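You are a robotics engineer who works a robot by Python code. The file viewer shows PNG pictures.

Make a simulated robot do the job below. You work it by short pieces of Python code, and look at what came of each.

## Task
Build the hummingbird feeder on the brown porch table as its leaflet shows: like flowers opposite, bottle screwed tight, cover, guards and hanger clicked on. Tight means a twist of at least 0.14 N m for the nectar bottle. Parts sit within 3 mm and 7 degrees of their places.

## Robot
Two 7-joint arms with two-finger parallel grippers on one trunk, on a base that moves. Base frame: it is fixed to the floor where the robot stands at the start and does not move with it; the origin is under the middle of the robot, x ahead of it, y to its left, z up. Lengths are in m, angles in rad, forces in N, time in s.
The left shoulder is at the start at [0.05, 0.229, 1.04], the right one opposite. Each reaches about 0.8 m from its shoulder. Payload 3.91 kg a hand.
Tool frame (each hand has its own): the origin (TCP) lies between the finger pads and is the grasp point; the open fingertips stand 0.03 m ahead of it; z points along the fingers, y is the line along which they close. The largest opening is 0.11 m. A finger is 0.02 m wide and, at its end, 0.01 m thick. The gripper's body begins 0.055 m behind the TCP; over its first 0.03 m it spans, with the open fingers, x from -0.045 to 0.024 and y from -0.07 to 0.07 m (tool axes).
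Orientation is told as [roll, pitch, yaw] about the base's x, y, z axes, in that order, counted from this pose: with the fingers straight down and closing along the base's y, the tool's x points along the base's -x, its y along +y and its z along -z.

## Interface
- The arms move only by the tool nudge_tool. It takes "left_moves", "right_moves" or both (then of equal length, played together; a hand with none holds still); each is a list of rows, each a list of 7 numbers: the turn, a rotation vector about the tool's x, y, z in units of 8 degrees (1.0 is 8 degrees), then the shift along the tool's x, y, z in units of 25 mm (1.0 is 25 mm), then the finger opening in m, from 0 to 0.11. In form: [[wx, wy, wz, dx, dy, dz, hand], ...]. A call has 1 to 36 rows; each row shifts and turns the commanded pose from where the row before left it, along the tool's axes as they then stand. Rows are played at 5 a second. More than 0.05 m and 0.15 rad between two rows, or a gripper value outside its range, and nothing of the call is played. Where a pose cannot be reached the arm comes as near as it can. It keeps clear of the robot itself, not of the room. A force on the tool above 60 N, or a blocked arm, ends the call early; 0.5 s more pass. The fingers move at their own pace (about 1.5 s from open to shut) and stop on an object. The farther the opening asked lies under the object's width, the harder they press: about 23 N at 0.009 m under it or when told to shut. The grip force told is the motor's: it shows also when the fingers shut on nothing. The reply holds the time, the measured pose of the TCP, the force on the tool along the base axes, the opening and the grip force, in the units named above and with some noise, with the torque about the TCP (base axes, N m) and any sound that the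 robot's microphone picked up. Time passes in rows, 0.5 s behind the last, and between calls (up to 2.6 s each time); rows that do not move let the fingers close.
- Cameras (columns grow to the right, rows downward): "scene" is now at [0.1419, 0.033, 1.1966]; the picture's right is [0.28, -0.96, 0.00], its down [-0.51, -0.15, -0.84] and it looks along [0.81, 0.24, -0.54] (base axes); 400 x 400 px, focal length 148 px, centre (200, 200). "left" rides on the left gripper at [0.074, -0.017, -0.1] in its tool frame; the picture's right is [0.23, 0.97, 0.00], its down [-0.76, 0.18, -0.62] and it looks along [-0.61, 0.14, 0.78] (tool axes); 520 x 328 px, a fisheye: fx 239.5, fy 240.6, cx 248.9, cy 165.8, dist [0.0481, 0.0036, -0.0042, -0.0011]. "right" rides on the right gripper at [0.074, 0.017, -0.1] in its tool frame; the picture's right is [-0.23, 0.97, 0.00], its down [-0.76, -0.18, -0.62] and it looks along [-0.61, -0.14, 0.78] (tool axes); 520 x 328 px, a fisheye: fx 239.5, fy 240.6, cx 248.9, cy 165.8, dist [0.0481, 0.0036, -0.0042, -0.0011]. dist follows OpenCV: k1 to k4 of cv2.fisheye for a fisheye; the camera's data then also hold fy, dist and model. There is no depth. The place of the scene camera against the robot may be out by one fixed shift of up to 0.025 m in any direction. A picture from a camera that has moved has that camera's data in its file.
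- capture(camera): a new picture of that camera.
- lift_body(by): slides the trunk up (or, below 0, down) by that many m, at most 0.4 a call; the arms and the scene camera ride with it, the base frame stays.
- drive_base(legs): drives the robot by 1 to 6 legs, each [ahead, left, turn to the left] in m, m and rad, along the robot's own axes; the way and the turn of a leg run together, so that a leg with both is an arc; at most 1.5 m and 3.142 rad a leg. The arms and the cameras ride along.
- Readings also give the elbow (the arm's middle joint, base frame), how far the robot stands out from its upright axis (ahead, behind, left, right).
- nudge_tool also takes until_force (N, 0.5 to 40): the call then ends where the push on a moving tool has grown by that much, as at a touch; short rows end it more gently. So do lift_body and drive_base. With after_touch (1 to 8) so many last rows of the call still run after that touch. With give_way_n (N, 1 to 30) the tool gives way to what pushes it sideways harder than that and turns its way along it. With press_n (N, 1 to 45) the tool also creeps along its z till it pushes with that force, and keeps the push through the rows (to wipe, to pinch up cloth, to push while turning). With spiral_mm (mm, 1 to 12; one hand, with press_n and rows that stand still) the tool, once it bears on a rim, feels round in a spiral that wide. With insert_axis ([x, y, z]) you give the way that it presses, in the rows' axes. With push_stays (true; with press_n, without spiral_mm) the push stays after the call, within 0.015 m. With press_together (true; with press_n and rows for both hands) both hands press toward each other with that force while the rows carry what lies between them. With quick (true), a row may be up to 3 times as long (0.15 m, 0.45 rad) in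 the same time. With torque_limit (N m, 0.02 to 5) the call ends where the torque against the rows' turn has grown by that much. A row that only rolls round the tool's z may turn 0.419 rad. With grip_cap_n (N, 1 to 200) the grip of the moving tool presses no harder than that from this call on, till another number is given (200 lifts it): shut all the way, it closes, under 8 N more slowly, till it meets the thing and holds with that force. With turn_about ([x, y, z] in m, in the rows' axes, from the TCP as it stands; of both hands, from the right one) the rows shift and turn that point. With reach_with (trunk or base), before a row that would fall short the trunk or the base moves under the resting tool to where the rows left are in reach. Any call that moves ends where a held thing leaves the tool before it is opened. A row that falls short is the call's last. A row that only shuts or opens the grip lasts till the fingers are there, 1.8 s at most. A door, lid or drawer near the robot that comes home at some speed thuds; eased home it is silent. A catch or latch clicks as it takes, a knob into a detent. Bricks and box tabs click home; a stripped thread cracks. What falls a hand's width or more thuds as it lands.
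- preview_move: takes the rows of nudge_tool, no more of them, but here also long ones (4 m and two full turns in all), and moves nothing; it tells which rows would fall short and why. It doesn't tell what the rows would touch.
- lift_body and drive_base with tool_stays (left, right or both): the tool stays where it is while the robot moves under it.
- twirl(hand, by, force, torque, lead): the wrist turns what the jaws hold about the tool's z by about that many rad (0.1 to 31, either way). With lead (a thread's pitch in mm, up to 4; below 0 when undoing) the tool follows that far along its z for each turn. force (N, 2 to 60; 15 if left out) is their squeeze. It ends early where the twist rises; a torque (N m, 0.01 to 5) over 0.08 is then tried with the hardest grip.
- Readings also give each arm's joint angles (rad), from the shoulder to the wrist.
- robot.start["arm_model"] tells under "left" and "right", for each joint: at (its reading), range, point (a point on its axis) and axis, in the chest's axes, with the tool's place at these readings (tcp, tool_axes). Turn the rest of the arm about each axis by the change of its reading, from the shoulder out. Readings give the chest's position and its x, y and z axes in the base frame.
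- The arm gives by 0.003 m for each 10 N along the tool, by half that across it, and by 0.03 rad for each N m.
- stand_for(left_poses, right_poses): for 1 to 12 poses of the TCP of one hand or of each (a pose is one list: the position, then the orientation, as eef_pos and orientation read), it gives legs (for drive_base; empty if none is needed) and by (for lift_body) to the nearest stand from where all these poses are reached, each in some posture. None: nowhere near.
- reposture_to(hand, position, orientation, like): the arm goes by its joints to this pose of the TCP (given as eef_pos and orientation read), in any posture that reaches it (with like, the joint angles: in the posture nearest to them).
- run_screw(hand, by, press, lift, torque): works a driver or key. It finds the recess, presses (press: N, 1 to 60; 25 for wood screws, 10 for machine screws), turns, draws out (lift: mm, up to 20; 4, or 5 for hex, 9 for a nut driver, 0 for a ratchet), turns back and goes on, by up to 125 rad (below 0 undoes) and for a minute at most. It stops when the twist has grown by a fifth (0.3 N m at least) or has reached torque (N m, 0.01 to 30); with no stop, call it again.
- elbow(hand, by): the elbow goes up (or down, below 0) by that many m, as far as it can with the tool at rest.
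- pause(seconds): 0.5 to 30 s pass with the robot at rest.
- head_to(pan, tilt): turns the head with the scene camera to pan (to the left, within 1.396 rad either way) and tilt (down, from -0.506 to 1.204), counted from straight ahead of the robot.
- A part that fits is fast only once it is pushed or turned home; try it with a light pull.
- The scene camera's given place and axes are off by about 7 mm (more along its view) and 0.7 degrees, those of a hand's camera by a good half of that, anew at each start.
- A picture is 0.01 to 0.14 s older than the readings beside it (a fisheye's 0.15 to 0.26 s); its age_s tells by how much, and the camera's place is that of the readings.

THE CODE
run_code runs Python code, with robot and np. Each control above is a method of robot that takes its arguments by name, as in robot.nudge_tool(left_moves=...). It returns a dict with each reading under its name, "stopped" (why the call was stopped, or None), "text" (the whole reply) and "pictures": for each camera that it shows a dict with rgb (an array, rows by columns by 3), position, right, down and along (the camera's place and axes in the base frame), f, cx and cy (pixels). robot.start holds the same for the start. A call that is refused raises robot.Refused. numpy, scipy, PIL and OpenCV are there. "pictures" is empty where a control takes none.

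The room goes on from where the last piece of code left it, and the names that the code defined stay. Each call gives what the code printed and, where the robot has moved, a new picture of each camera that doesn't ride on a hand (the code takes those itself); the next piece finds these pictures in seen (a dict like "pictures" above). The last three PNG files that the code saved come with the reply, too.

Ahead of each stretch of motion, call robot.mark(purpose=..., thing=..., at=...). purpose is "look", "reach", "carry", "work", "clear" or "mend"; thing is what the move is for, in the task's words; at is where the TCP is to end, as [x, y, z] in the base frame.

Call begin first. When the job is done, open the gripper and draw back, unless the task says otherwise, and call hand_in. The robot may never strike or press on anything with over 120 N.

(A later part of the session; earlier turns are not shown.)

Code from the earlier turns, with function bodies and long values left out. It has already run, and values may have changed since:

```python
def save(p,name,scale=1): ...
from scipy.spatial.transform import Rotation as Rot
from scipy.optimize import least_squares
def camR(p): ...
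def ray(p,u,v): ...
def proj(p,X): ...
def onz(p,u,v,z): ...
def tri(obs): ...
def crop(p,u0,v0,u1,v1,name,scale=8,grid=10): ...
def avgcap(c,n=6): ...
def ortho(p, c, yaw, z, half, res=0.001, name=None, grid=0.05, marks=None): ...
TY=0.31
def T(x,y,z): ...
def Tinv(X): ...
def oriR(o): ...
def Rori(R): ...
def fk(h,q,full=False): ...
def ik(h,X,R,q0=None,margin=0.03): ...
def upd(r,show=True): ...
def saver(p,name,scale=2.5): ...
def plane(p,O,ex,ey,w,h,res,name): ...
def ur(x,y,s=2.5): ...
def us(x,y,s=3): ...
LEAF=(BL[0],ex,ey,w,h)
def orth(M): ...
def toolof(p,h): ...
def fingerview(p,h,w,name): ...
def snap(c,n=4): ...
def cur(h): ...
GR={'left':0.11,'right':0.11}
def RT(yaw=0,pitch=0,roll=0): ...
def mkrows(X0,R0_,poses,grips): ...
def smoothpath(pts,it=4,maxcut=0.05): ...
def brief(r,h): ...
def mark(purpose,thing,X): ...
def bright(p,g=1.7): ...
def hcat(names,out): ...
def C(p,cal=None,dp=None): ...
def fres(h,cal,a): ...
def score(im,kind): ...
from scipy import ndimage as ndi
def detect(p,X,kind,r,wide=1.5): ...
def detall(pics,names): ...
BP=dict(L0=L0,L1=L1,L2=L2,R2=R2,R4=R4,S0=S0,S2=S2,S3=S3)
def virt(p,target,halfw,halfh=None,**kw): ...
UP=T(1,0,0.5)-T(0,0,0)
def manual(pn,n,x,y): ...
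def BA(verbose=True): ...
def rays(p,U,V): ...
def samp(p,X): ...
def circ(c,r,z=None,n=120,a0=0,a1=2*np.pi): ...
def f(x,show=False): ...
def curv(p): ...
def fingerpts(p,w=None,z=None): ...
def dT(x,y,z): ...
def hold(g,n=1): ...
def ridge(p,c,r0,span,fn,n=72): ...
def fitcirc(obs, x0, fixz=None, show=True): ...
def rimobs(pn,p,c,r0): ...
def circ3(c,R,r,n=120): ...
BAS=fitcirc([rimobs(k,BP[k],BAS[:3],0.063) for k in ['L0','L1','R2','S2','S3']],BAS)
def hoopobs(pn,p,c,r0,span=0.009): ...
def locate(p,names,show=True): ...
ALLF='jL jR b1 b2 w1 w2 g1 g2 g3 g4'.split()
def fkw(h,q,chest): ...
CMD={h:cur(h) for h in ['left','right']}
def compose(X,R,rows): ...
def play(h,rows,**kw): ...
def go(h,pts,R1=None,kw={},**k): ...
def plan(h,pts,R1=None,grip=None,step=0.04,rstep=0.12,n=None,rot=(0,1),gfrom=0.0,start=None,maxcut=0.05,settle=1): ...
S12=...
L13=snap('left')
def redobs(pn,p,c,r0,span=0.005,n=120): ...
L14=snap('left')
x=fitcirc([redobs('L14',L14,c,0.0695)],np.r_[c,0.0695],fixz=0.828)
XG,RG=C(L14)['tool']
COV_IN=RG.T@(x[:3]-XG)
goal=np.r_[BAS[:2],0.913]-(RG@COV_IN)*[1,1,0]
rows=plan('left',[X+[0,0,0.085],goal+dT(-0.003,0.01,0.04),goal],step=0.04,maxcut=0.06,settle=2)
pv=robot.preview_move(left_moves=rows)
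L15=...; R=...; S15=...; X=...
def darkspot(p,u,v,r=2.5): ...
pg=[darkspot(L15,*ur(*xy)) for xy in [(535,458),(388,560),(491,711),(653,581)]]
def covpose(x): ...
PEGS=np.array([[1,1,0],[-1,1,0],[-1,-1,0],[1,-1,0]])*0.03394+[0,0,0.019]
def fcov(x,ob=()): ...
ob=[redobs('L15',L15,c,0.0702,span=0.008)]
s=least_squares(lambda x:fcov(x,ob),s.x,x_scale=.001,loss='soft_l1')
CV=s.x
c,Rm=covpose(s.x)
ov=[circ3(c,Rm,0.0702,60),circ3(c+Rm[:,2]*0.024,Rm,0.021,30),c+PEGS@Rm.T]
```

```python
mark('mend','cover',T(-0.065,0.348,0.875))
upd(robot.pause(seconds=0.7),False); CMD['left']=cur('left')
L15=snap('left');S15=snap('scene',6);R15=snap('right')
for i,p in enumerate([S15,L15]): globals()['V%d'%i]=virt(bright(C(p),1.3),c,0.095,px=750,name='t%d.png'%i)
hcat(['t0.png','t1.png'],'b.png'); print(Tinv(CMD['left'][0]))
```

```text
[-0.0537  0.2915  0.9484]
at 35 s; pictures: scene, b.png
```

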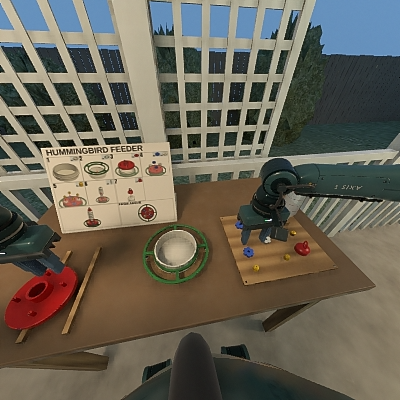

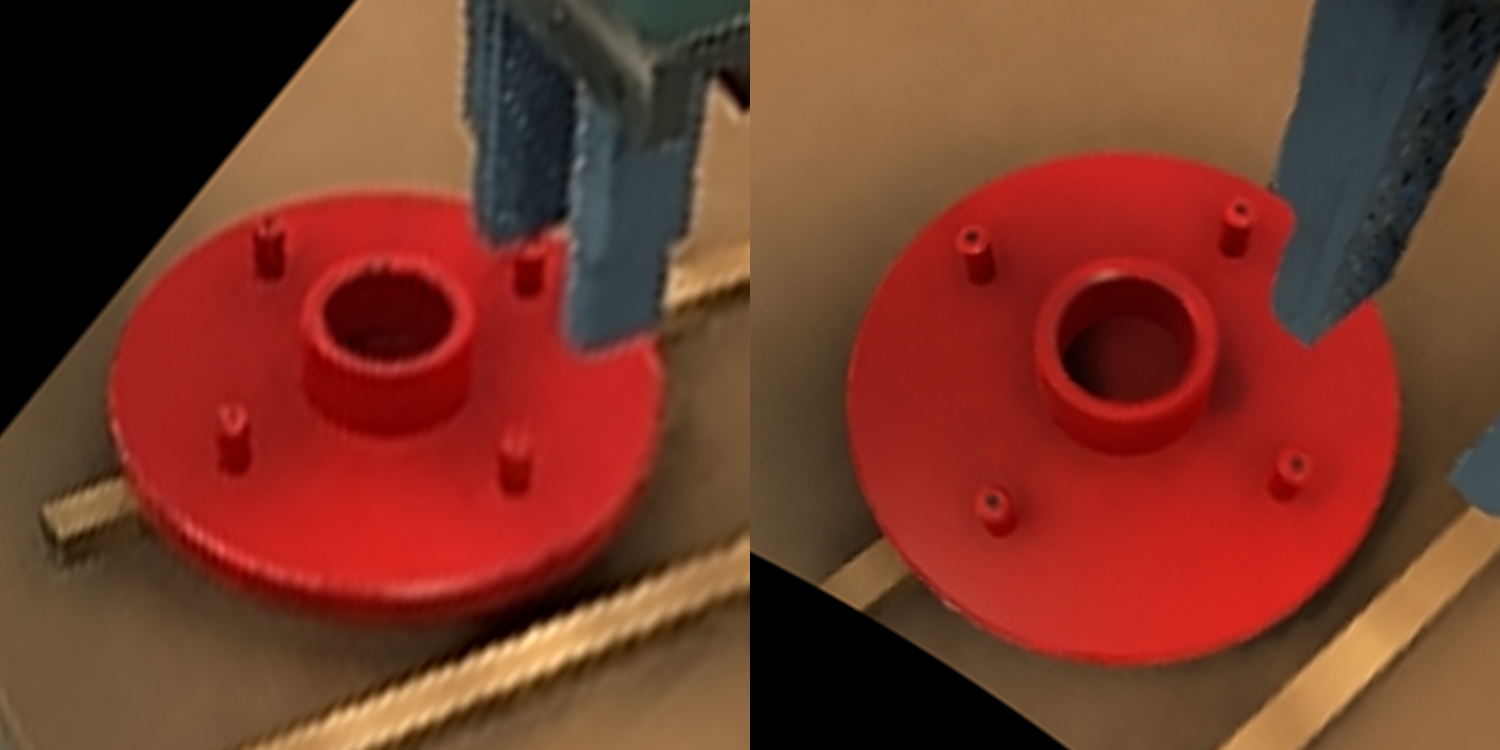

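```python
def v2uv(V,p,x,y): return proj(C(p),V['position']+ray(V,x,y))
pg=[v2uv(V1,L15,x-750,y) for x,y in [(1241,209),(972,237.5),(992.5,501),(1296,464)]]
s=least_squares(fcov,CV,x_scale=.001); print(s.x,s.fun.round(1))
c,Rm=covpose(s.x)
ob=[redobs('L15',L15,c,0.0702,span=0.008)]
pgs=[v2uv(V0,S15,x,y) for x,y in [(268,226),(231,413),(516,436)]]
def f2(x):
    c,Rm=covpose(x); return np.r_[fcov(x,ob),(proj(C(S15),c+PEGS[1:]@Rm.T)-pgs).ravel()/0.6]
s=least_squares(f2,s.x,x_scale=.001,loss='soft_l1'); print(s.x,s.fun[:8].round(1),s.fun[8:-6].std(),s.fun[-6:]); CV=s.x
c,Rm=covpose(CV)
if abs(CV[3])<0.04 and abs(CV[4])<0.04:
    rows=plan('left',[c+dT(0,-0.003,0.09),c+[0,0,0.068]],RT(-0.3),grip=0.056,step=0.025,settle=2)
    pv=robot.preview_move(left_moves=rows);print(len(rows),pv['text'])
    mark('mend','cover',c+[0,0,0.036])
    play('left',rows); L16=snap('left')
    V1=virt(bright(C(L16),1.3),c,0.085,px=900,name='a.png',overlay=[circ3(c,Rm,0.0702,60),circ3(c+Rm[:,2]*0.024,Rm,0.021,30)],up=UP)
    x=fitcirc([redobs('L16',L16,c,0.0702)],np.r_[c,0.0702],fixz=c[2])
```

```text
[-0.0648  0.3491  0.8394  0.0303 -0.0075 -0.5837] [ 0.  -0.2 -0.2  0.5 -0.1 -0.5  0.2  0.3]
[-0.0652  0.3486  0.8405  0.0286  0.0015 -0.5821] [-0.7  0.   0.7  0.6 -0.2 -1.4 -2.   1. ] 0.27639722865878535 [-3.098   1.7476 -1.9989  2.2295 -1.6702  1.883 ]
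7 every row is in reach
t 36.2 left T [-0.0644  0.3486  0.9074] ori [ 0.0005 -0.0001 -0.3039] F [-0.1  0.7  0.5] M [-0.04  0.01 -0.02] w 0.0558 gf 0.1 stopped: None
   q [1.803, 1.475, -1.967, 2.131, -1.641, 1.419, -2.78] elbow [-0.3086  0.5158  1.1448] chest z 1.1393
   >> left_mean force: [0.24, 0.41, -0.01]
   >> right_mean force: [-0.3, 0.5, -0.05]
   >> left joints allow a turn about the tool's z of: [0.175, -5.76]
   meas-pred mm [ 0.8 -0.  -1.1]
   L16 97 mad 0.0002 [-0.0651  0.349   0.8405] 0.0698
fit [-0.0652  0.3491  0.8405] 0.0697
at 36 s; pictures: scene, a.png
```

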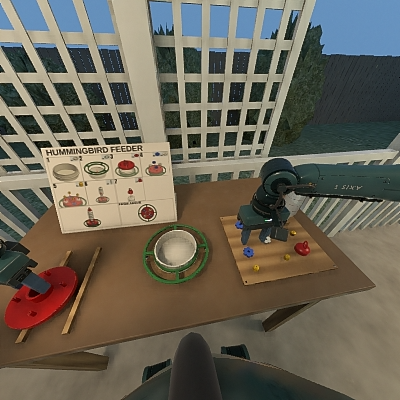

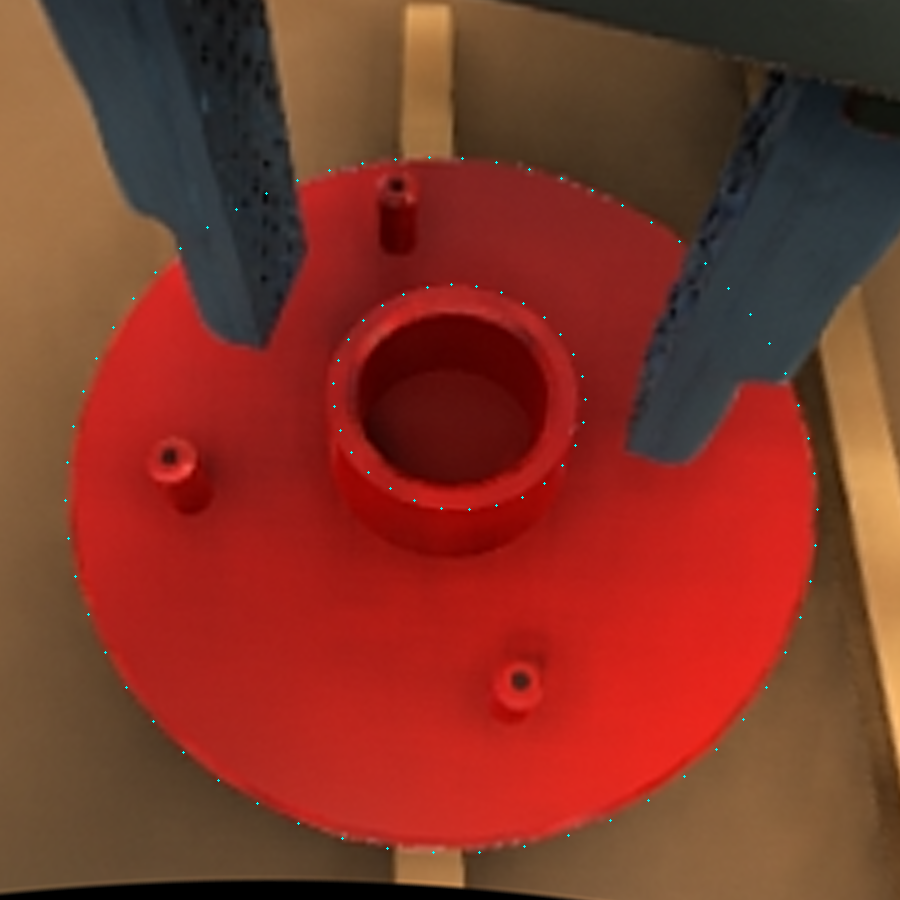

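```python
X,R=C(L16)['tool']; d=T(-0.0649,0.3491,0.8748)-X; X0=CMD['left'][0]
rows=plan('left',[X0+d*[1,1,0.4],X0+d],step=0.016,settle=1)+hold(0.0,2)
play('left',rows); L17=snap('left')
c=T(-0.065,0.349,0.8395)
x=fitcirc([redobs('L17',L17,c,0.0702)],np.r_[c,0.0702],fixz=c[2])
V1=virt(bright(C(L17),1.3),c,0.085,px=900,name='a.png',up=UP)
XG,RG=C(L17)['tool']; COV_IN=RG.T@(x[:3]-XG); print(COV_IN)
```

```text
t 38.1 left T [-0.0653  0.3481  0.8748] ori [ 0.0015 -0.     -0.3018] F [ 0.9 -0.7 -0.6] M [-0.03  0.01  0.  ] w 0.0417 gf 22.5 stopped: None
   q [1.726, 1.454, -2.004, 2.112, -1.702, 1.325, -2.768] elbow [-0.3046  0.5153  1.1413] chest z 1.1393
   >> left_mean force: [0.23, -0.09, -0.14]
   >> right_mean force: [0.27, 0.06, -0.06]
   >> left joints allow a turn about the tool's z of: [0.175, -5.76]
   meas-pred mm [ 0.2 -1.  -0.8]
   L17 93 mad 0.0002 [-0.0649  0.3483  0.8395] 0.0701
fit [-0.0649  0.3484  0.8395] 0.0701
[-0.0003  0.0003  0.0353]
at 38 s; pictures: scene, a.png
```

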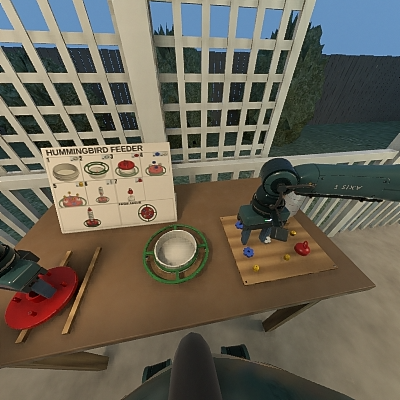

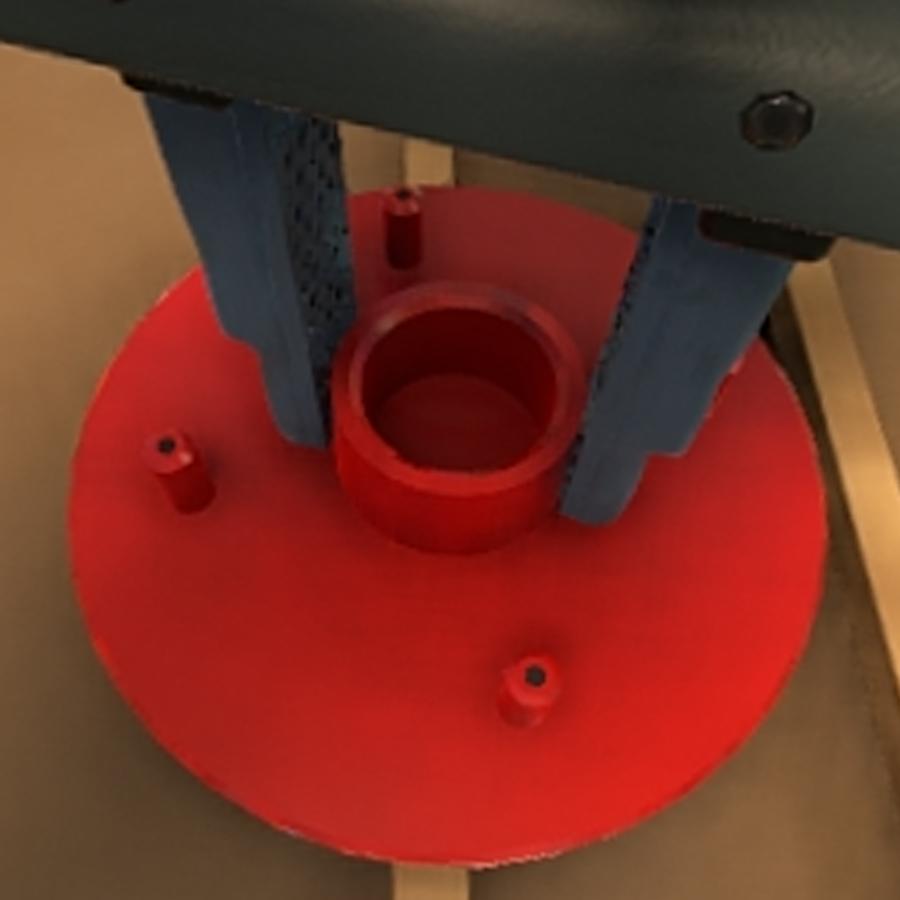

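```python
pg3=np.array([v2uv(V1,L17,x,y) for x,y in [(404,195),(166,445),(535,677)]])
ob=[redobs('L17',L17,c,0.0702)]
def f3(x):
    c,Rm=covpose(x); out=[(proj(C(L17),c+PEGS[:3]@Rm.T)-pg3).ravel()/0.2]
    for pn,o,P_ in ob:
        d=P_-o; Y=o+d*(((c-o)@Rm[:,2])/(d@Rm[:,2]))[:,None]; out.append((np.linalg.norm(Y-c,axis=1)-0.0702)/0.001)
    return np.concatenate(out)
s=least_squares(f3,CV,x_scale=.001,loss='soft_l1'); print(s.x,s.fun[:6].round(1))
yaw=Rori(RG)[2]-TY-s.x[5]; RP=RT(yaw); print(yaw)
X,R=CMD['left']
goal=np.r_[BAS[:2],0.913]-(RP@COV_IN)*[1,1,0]
rows=plan('left',[X+[0,0,0.052],goal+dT(-0.002,0.01,0.015),goal],RP,step=0.028,rot=(0.08,0.95),maxcut=0.04,settle=2)
pv=robot.preview_move(left_moves=rows);print(len(rows),pv['text'])
if 'every row is in reach' in pv['text']:
    mark('carry','cover',goal-[0,0,0.018])
    play('left',rows)
    L18=snap('left');R18=snap('right');S18=snap('scene'); locate(R18,ALLF); X,R=locate(L18,ALLF); print('cover',Tinv(X+R@COV_IN))
    saver(L18,'a.png')
    for i,p in enumerate([S18,R18]): virt(C(p),BAS[:3],0.11,px=700,name='t%d.png'%i,overlay=[circ(X+R@COV_IN,0.0702,n=60)])
    hcat(['t0.png','t1.png'],'b.png')
```

```text
[-0.0651  0.3483  0.8393 -0.0012 -0.0036 -0.584 ] [ 0.6  1.2 -1.8 -0.2  0.7  0.2]
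0.2822905827060703
23 every row is in reach
t 42.8 left T [0.0035 0.0075 0.9132] ori [ 0.0018 -0.0055  0.2865] F [-0.4  0.3 -0.4] M [-0.    0.02  0.03] w 0.0417 gf 22.6 stopped: None
   q [1.707, 0.335, -1.848, 1.77, -1.492, 1.321, -1.442] elbow [-0.0645  0.2903  1.1758] chest z 1.1419
   >> left_mean force: [0.05, 0.12, -0.67]
   >> right_mean force: [0.22, 0.19, -0.05]
   >> left joints allow a turn about the tool's z of: [1.571, -4.887]
   meas-pred mm [1.2 1.5 0.2]
located ['b1', 'b2', 'g1', 'g2', 'g3', 'g4'] res [0.  0.1 0.2 0.2 0.1 0.1] dp [-0.1 -1.7 -0.2 -0.5 -0.   1. ] T [-0.038  -0.2212  0.9238]
located ['jL'] res [0.1] dp [-0.9  0.4  0.2  0.2  0.2  0.1] T [0.0028 0.0082 0.9134]
cover [0.0032 0.0087 0.8782]
at 43 s; pictures: scene, a.png, b.png
```

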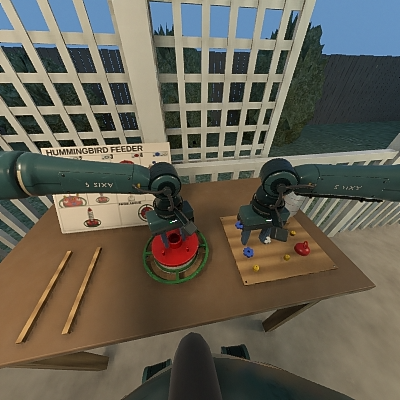

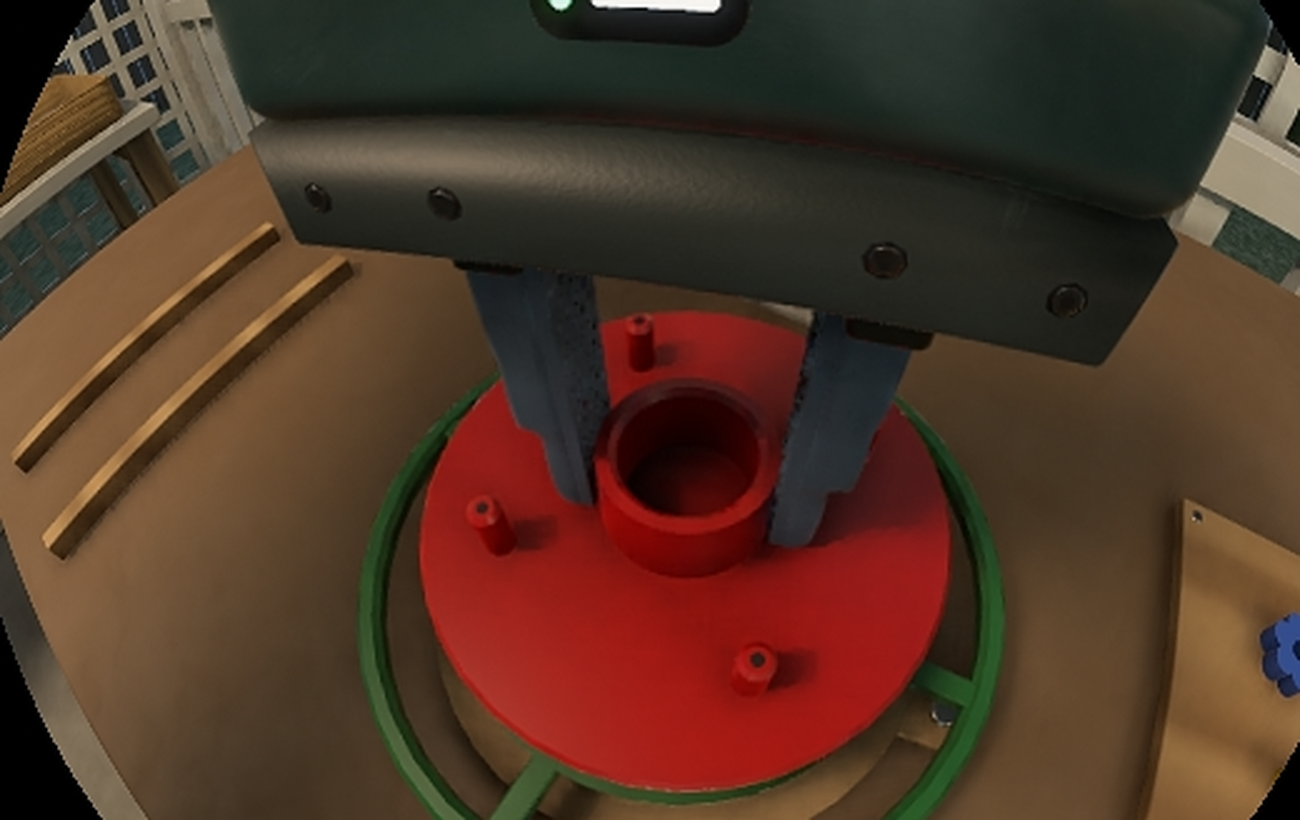

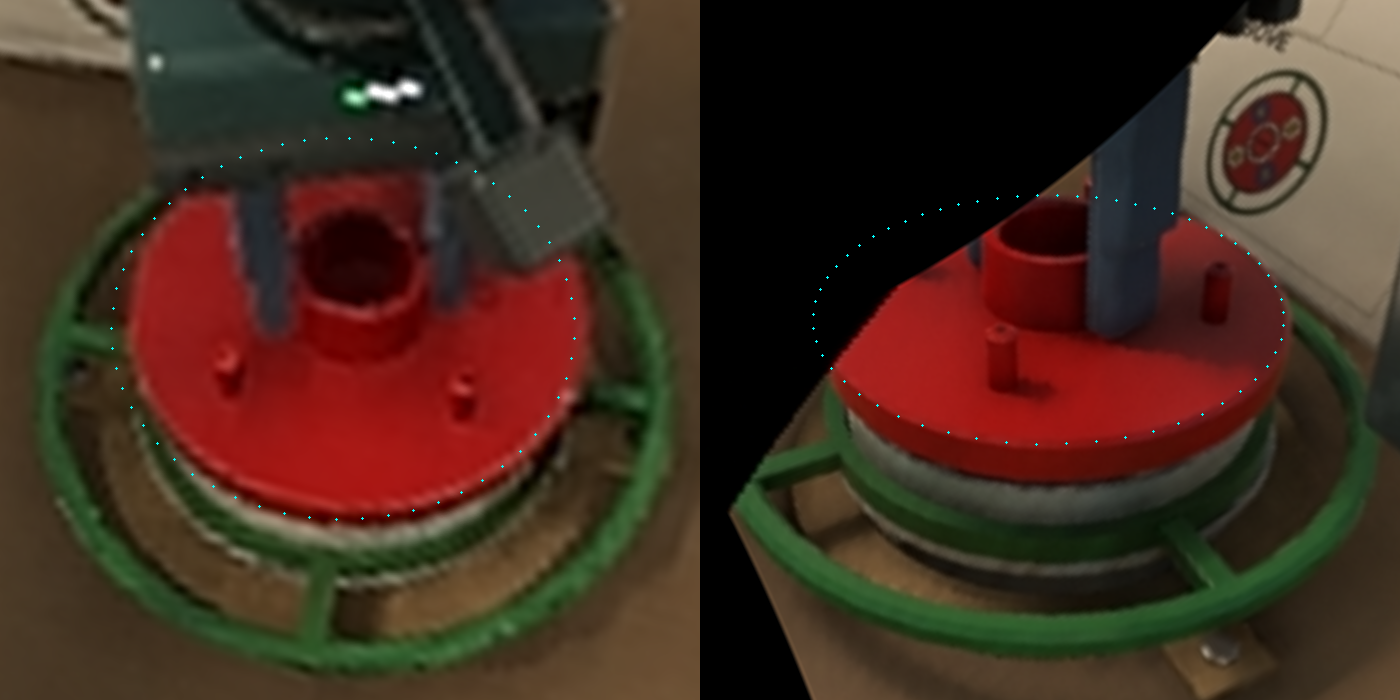

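```python
locate(R15,ALLF)
rc=np.r_[BAS[:2],0.8462]
print('rim'); fitcirc([rimobs(n,p,BAS[:3],0.0627) for n,p in [('R15',R15),('S15',S15),('S12',S12)]],BAS,fixz=0.8597)
print('ring'); fitcirc([hoopobs(n,p,rc,0.0974) for n,p in [('R15',R15),('S15',S15),('R18',R18),('S18',S18),('L18',L18)]],np.r_[rc,0.0974],fixz=rc[2])
def redobs(pn,p,c,r0,span=0.005,n=120,far=False):
    q,Xs,im=ridge(p,c,r0,span,lambda im:im,n=n); g=im[...,0]-1.3*im[...,1]; pts=[]
    for i in range(len(g)):
        a,b=im[i,:8].mean(0),im[i,-8:].mean(0)
        if a[1]>0.4*a[0] or b[1]<0.55*b[0] or b[2]>0.95*max(b[0],b[1]) or b.sum()<40: continue
        if far and (Xs[i,30]-c)[:2]@(Xs[i,30]-q['position'])[:2]<0: continue
        th=(g[i,:8].mean()+g[i,-8:].mean())/2; k=np.nonzero(g[i]>th)[0][-1]; pts.append(Xs[i,k])
    return pn,q['position'],np.array(pts)
c=T(0.003,0.006,0.8782)
print('cover'); fitcirc([redobs(n,p,c,0.0702,0.007,240,True) for n,p in [('R18',R18),('S18',S18),('L18',L18)]],np.r_[c,0.0702],fixz=c[2])
L18['dp']=np.zeros(6); BP['L18']=L18; D=detall({'L18':L18,'S18':S18},['sBL','jR','b2','g2','g3'])
```

```text
located ['b1', 'b2', 'g1', 'g2', 'g3', 'g4'] res [0.1 0.1 0.3 0.3 0.1 0. ] dp [-0.1 -1.8 -0.2 -0.3  0.   1.2] T [-0.038  -0.2214  0.9242]
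rim
   R15 72 mad 0.0003 [0.0031 0.0061 0.8597] 0.0622
   S15 69 mad 0.0008 [0.0049 0.0057 0.8597] 0.0626
   S12 68 mad 0.0006 [0.005  0.0055 0.8597] 0.0627
fit [0.0037 0.0059 0.8597] 0.0621
ring
   R15 51 mad 0.0003 [0.001  0.005  0.8462] 0.0967
   S15 76 mad 0.0003 [0.0031 0.0051 0.8462] 0.0973
   R18 52 mad 0.0003 [0.0012 0.0051 0.8462] 0.0971
   S18 68 mad 0.0003 [0.0019 0.0048 0.8462] 0.0963
   L18 57 mad 0.0038 [0.0011 0.009  0.8462] 0.0973
fit [0.0016 0.0046 0.8462] 0.0963
cover
   R18 43 mad 0.0007 [0.0042 0.0073 0.8782] 0.0695
   S18 63 mad 0.0040 [0.0062 0.005  0.8782] 0.0698
   L18 167 mad 0.0001 [0.0033 0.009  0.8782] 0.07
fit [0.0033 0.009  0.8782] 0.07
at 43 s; pictures: a.png
```

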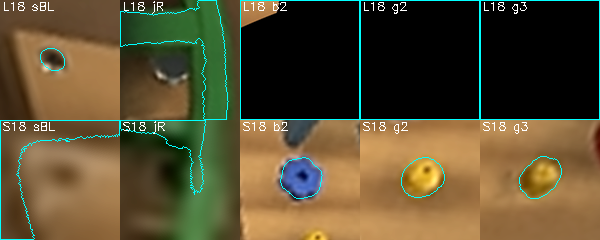

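```python
X,R=CMD['left']
mark('work','cover',X-[0,0,0.019])
ps=[(X+dT(-0.0005,0.0003,-z),R) for z in [0.002,0.005,0.008,0.0105,0.013,0.0155,0.018,0.0205,0.023]]
r=play('left',mkrows(X,R,ps,[0.0]*len(ps)),until_force=4)
L19=snap('left');R19=snap('right');S19=snap('scene'); locate(R19,ALLF)
for i,p in enumerate([S19,R19]): virt(C(p),BAS[:3],0.11,px=700,name='t%d.png'%i)
hcat(['t0.png','t1.png'],'b.png')
rc[2]=0.8457
X,R=C(L19)['tool']; c=X+R@COV_IN
a=fitcirc([hoopobs('L19',L19,rc+dT(0,0.003,0),0.0974)],np.r_[rc,0.0974],fixz=rc[2]); b=fitcirc([redobs('L19',L19,c,0.0702,0.005,240)],np.r_[c,0.0702],fixz=c[2]); print(Tinv(b[:3])-Tinv(a[:3]))
```

```text
t 44.9 left T [0.0028 0.0058 0.8974] ori [ 0.0026 -0.0045  0.2868] F [-0.2 -0.  -2. ] M [-0.01  0.01  0.  ] w 0.0417 gf 22.8 stopped: stopped in row 8 (left hand): the force on the tool changed by as much as was asked; the commanded pose now lies on the row's line, as far along as the tool got
   q [1.679, 0.326, -1.866, 1.763, -1.52, 1.3, -1.435] elbow [-0.0634  0.2887  1.1662] chest z 1.1418
   >> left joints allow a turn about the tool's z of: [1.571, -4.712]
   >> heard: snap
   >> stopped in row 8 (left hand): the force on the tool changed by as much as was asked; the commanded pose now lies on the row's line, as far along as the tool got
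   meas-pred mm [ 0.6 -0.9  7.4]
located ['b1', 'b2', 'g1', 'g2', 'g3', 'g4'] res [0.1 0.1 0.2 0.2 0.2 0. ] dp [ 0.1 -1.6 -0.6 -0.2  0.1  1. ] T [-0.0379 -0.2212  0.9234]
   L19 57 mad 0.0001 [0.0017 0.0065 0.8457] 0.0973
fit [0.0017 0.0065 0.8457] 0.0973
   L19 192 mad 0.0001 [0.0034 0.0066 0.8622] 0.07
fit [0.0034 0.0067 0.8622] 0.07
[0.0017 0.0002 0.0165]
at 45 s; pictures: scene, b.png
```

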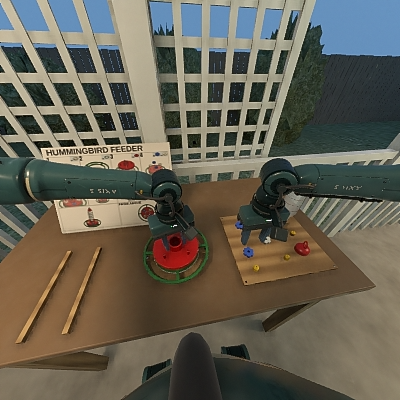

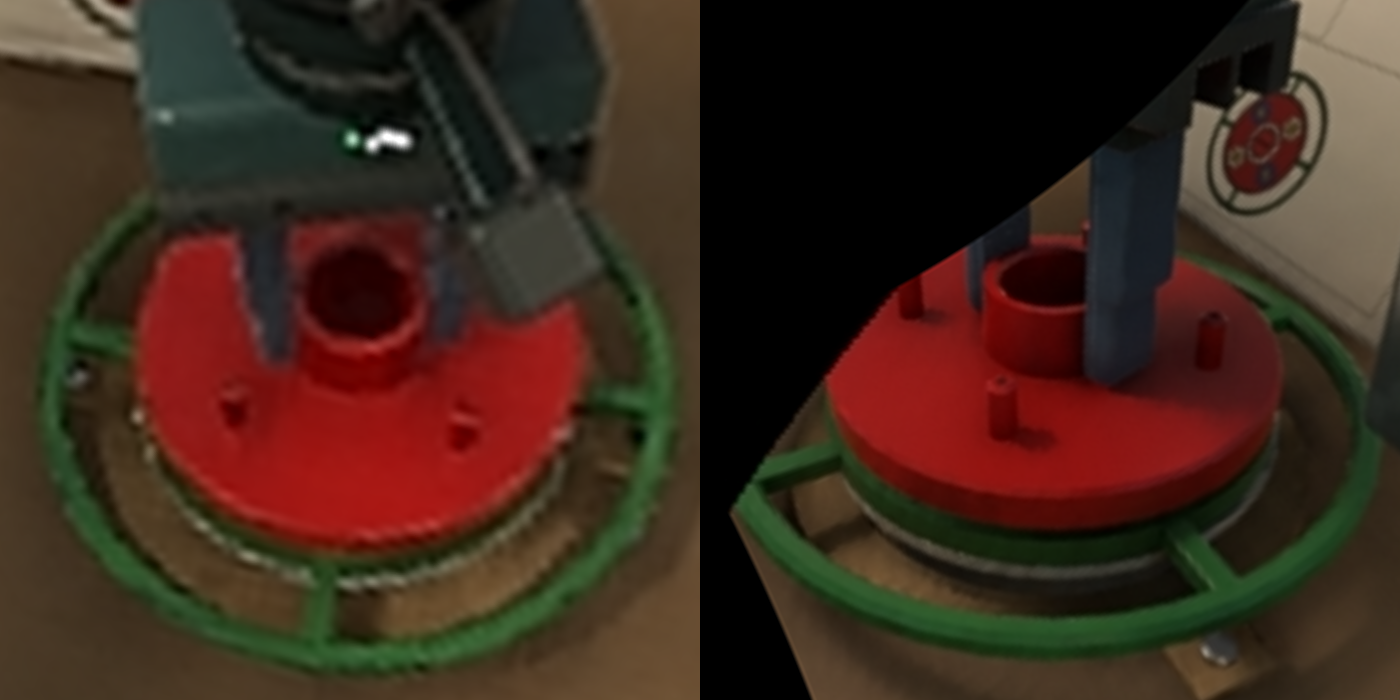

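```python
r=play('left',hold(0.0,3),press_n=15)
X,R=cur('left')
rows=[[0,0,0,0,0,-0.0005/0.025,0.0]]*3+hold(0.0,3)
r=play('left',rows)
```

```text
t 45.7 left T [0.0026 0.0057 0.8967] ori [ 0.0006 -0.0066  0.2864] F [-2.6  3.3 15.3] M [ 0.1   0.12 -0.02] w 0.0417 gf 22.3 stopped: None
   q [1.676, 0.326, -1.864, 1.759, -1.525, 1.3, -1.436] elbow [-0.0619  0.2869  1.1644] chest z 1.1433
   >> left_mean force: [-1.93, 1.63, 11.52]
   >> right_mean force: [-0.07, -0.37, -0.29]
   >> left joints allow a turn about the tool's z of: [1.571, -4.363]
   meas-pred mm [ 0.2 -0.7 -0.7]
t 47.0 left T [0.0027 0.0055 0.8967] ori [-0.0006 -0.0066  0.2864] F [-2.4  2.4 12. ] M [ 0.09  0.08 -0.01] w 0.0417 gf 23.1 stopped: None
   q [1.676, 0.326, -1.864, 1.759, -1.525, 1.3, -1.436] elbow [-0.0619  0.2869  1.1644] chest z 1.1431
   >> left_mean force: [-1.73, 1.65, 12.23]
   >> right_mean force: [-0.12, 0.06, 0.17]
   >> left joints allow a turn about the tool's z of: [1.571, -4.363]
   meas-pred mm [ 0.3 -0.7 -1.5]
at 47 s; pictures: scene
```

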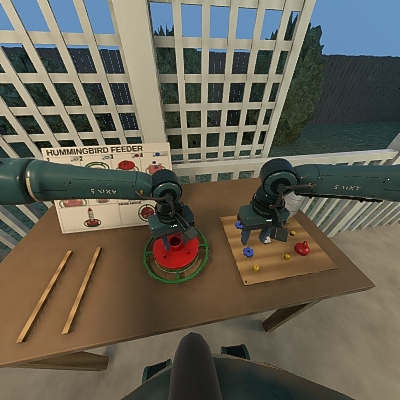

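```python
def zrows(ds,g): return [[0,0,0,0,0,float(d/0.025),float(g)] for d in ds]
r=play('left',zrows([-0.002,-0.002,-0.001],0)+hold(0.0,3))
```

```text
t 48.3 left T [0.0027 0.0055 0.8968] ori [ 0.0004 -0.0054  0.286 ] F [-1.3  1.4  4.6] M [ 0.03 -0.03 -0.03] w 0.0417 gf 22.8 stopped: None
   q [1.676, 0.328, -1.864, 1.761, -1.525, 1.3, -1.435] elbow [-0.0619  0.2869  1.1644] chest z 1.1415
   >> left_mean force: [-1.65, 0.07, 3.35]
   >> right_mean force: [0.23, -0.34, -0.18]
   >> left joints allow a turn about the tool's z of: [1.571, -4.712]
   meas-pred mm [ 0.3 -0.5 -6. ]
at 48 s; pictures: scene
```

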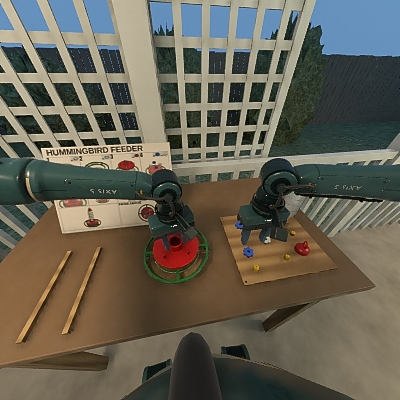

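```python
r=play('left',zrows([-0.002,-0.002],0)+hold(0.0,3))
```

```text
t 49.4 left T [0.0029 0.0061 0.9001] ori [ 0.002  -0.0036  0.2856] F [ 0.6  0.  -1.1] M [-0.01  0.    0.02] w 0.0417 gf 23.1 stopped: None
   q [1.681, 0.328, -1.859, 1.765, -1.518, 1.307, -1.435] elbow [-0.0613  0.2902  1.1708] chest z 1.1415
   >> left_mean force: [0.06, -0.03, -1.46]
   >> right_mean force: [-0.19, -0.05, -0.44]
   >> left joints allow a turn about the tool's z of: [1.571, -4.712]
   meas-pred mm [ 0.4  0.3 -4.9]
at 49 s; pictures: scene
```

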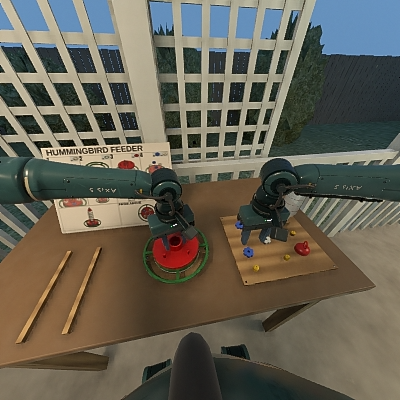

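```python
L20=snap('left');R20=snap('right');S20=snap('scene')
q=dict(C(R19)); q2=dict(q); q2['rgb']=R20['rgb']
for i,p in enumerate([q,q2]): virt(bright(p,1.4),BAS[:3]+dT(-0.01,-0.04,-0.01),0.08,px=750,name='t%d.png'%i)
hcat(['t0.png','t1.png'],'b.png')
q3=dict(q); q3['rgb']=128+3*(R20['rgb']-R19['rgb']); virt(q3,BAS[:3],0.13,px=800,name='a.png')
```

```text
at 49 s; pictures: b.png, a.png
```

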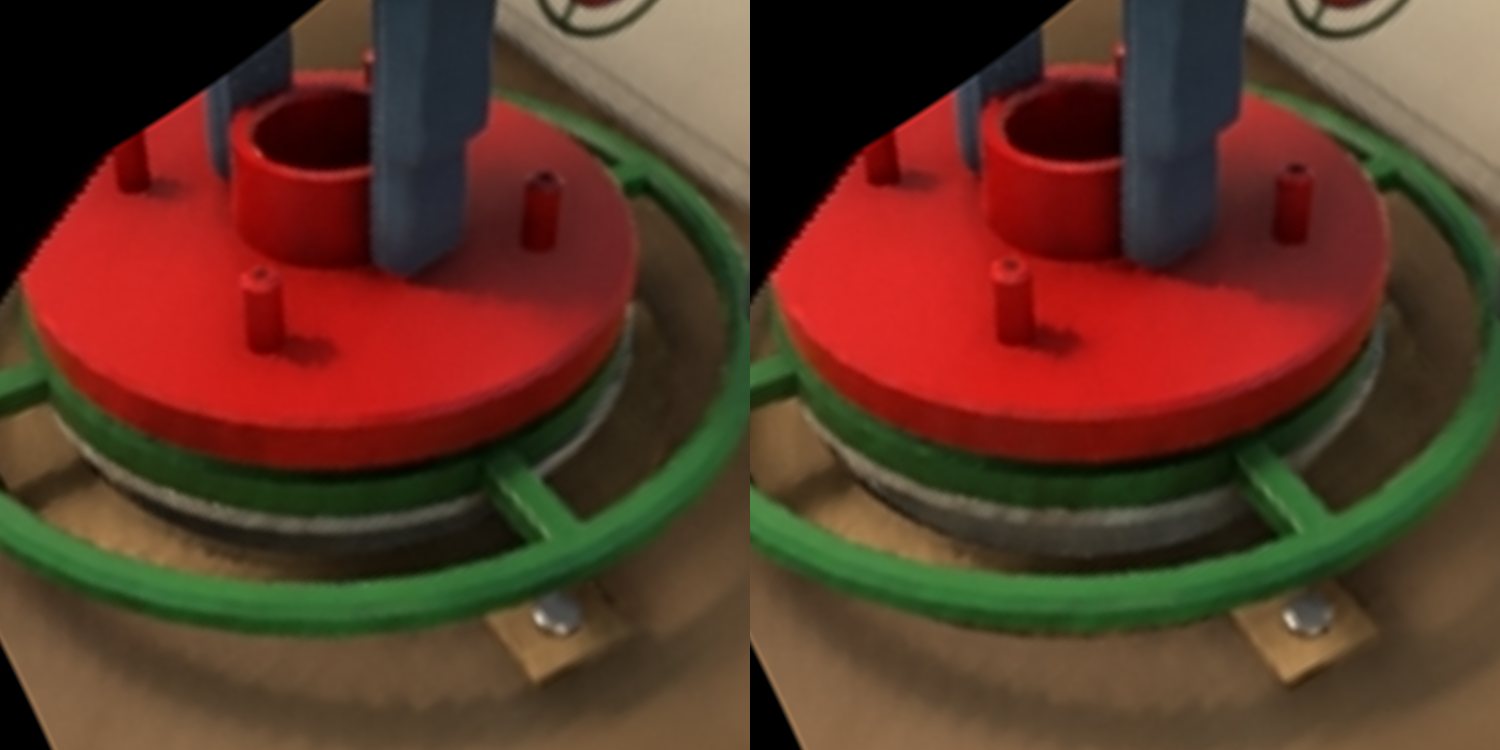

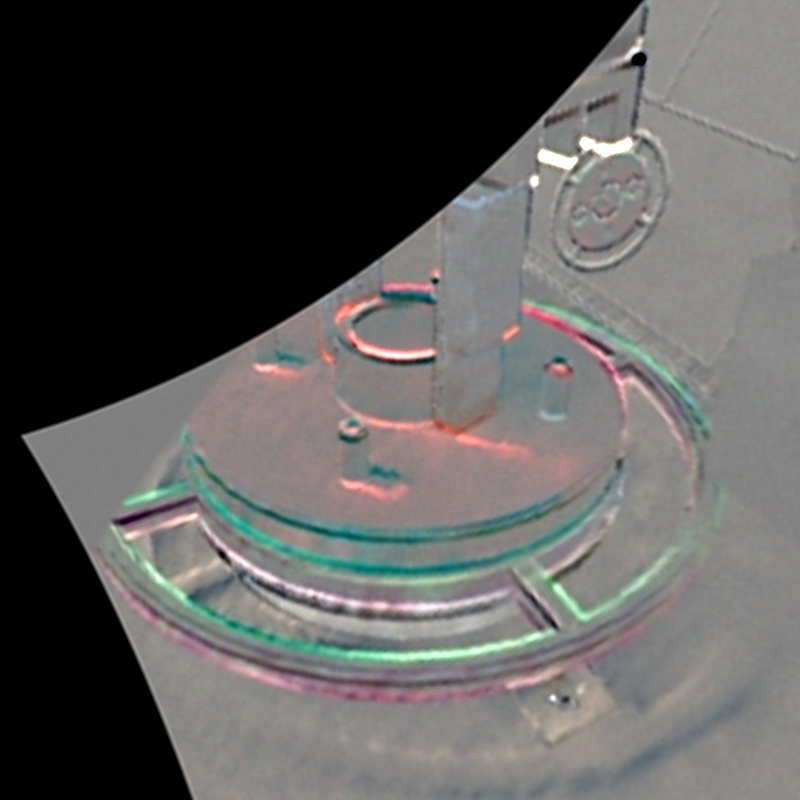

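```python
CMD['left']=cur('left')
r=play('left',zrows([0.002,0.0017],0))
mark('clear','cover',T(0.05,0.23,0.95))
rows=hold(0.056,1); GR['left']=0.056
X=CMD['left'][0]
rows+=plan('left',[X+[0,0,0.06],T(0.05,0.23,0.95)],RT(-0.3),rot=(0.15,1),maxcut=0.03,step=0.035,settle=2)
pv=robot.preview_move(left_moves=rows);print(len(rows),pv['text'])
play('left',rows)
L21=snap('left');R21=snap('right',8);S21=snap('scene'); locate(R21,ALLF)
saver(L21,'a.png',2.5)
ortho(bright(C(R21),1.3),T(0,-0.3,0),TY,0.836,(0.12,0.15),0.00025,'b.png',grid=0.02)
plane(C(L21),LEAF[0]+LEAF[1]*0.25,LEAF[1],LEAF[2],0.13,0.11,0.00014,'c.png')
```

```text
t 50.1 left T [0.0033 0.0062 0.897 ] ori [ 0.0011 -0.0052  0.286 ] F [-0.7  0.8  0.6] M [ 0.01 -0.   -0.02] w 0.0417 gf 22.8 stopped: None
   q [1.676, 0.328, -1.862, 1.763, -1.525, 1.3, -1.435] elbow [-0.061   0.2875  1.1657] chest z 1.1416
   >> left joints allow a turn about the tool's z of: [1.571, -4.712]
   meas-pred mm [0.4 0.1 0.6]
15 every row is in reach
t 53.6 left T [0.0501 0.2288 0.9502] ori [-0.0024  0.0036 -0.3023] F [0.3 0.3 0.5] M [ 0.03  0.01 -0.02] w 0.0558 gf 0.1 stopped: None
   q [1.775, 0.918, -1.843, 1.792, -1.47, 1.442, -2.587] elbow [-0.1563  0.4409  1.177 ] chest z 1.1418
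   >> left_mean force: [0.3, 0.16, -0.1]
   >> right_mean force: [0.16, 0.01, -0.14]
   >> left joints allow a turn about the tool's z of: [0.349, -5.585]
   meas-pred mm [ 0.1 -1.2  0.2]
located ['b1', 'b2', 'g1', 'g2', 'g3', 'g4'] res [0.2 0.1 0.3 0.2 0.1 0.1] dp [-0.5 -1.2 -0.2 -0.3 -0.   1.2] T [-0.038  -0.2212  0.9243]
at 54 s; pictures: scene, a.png, b.png, c.png
```

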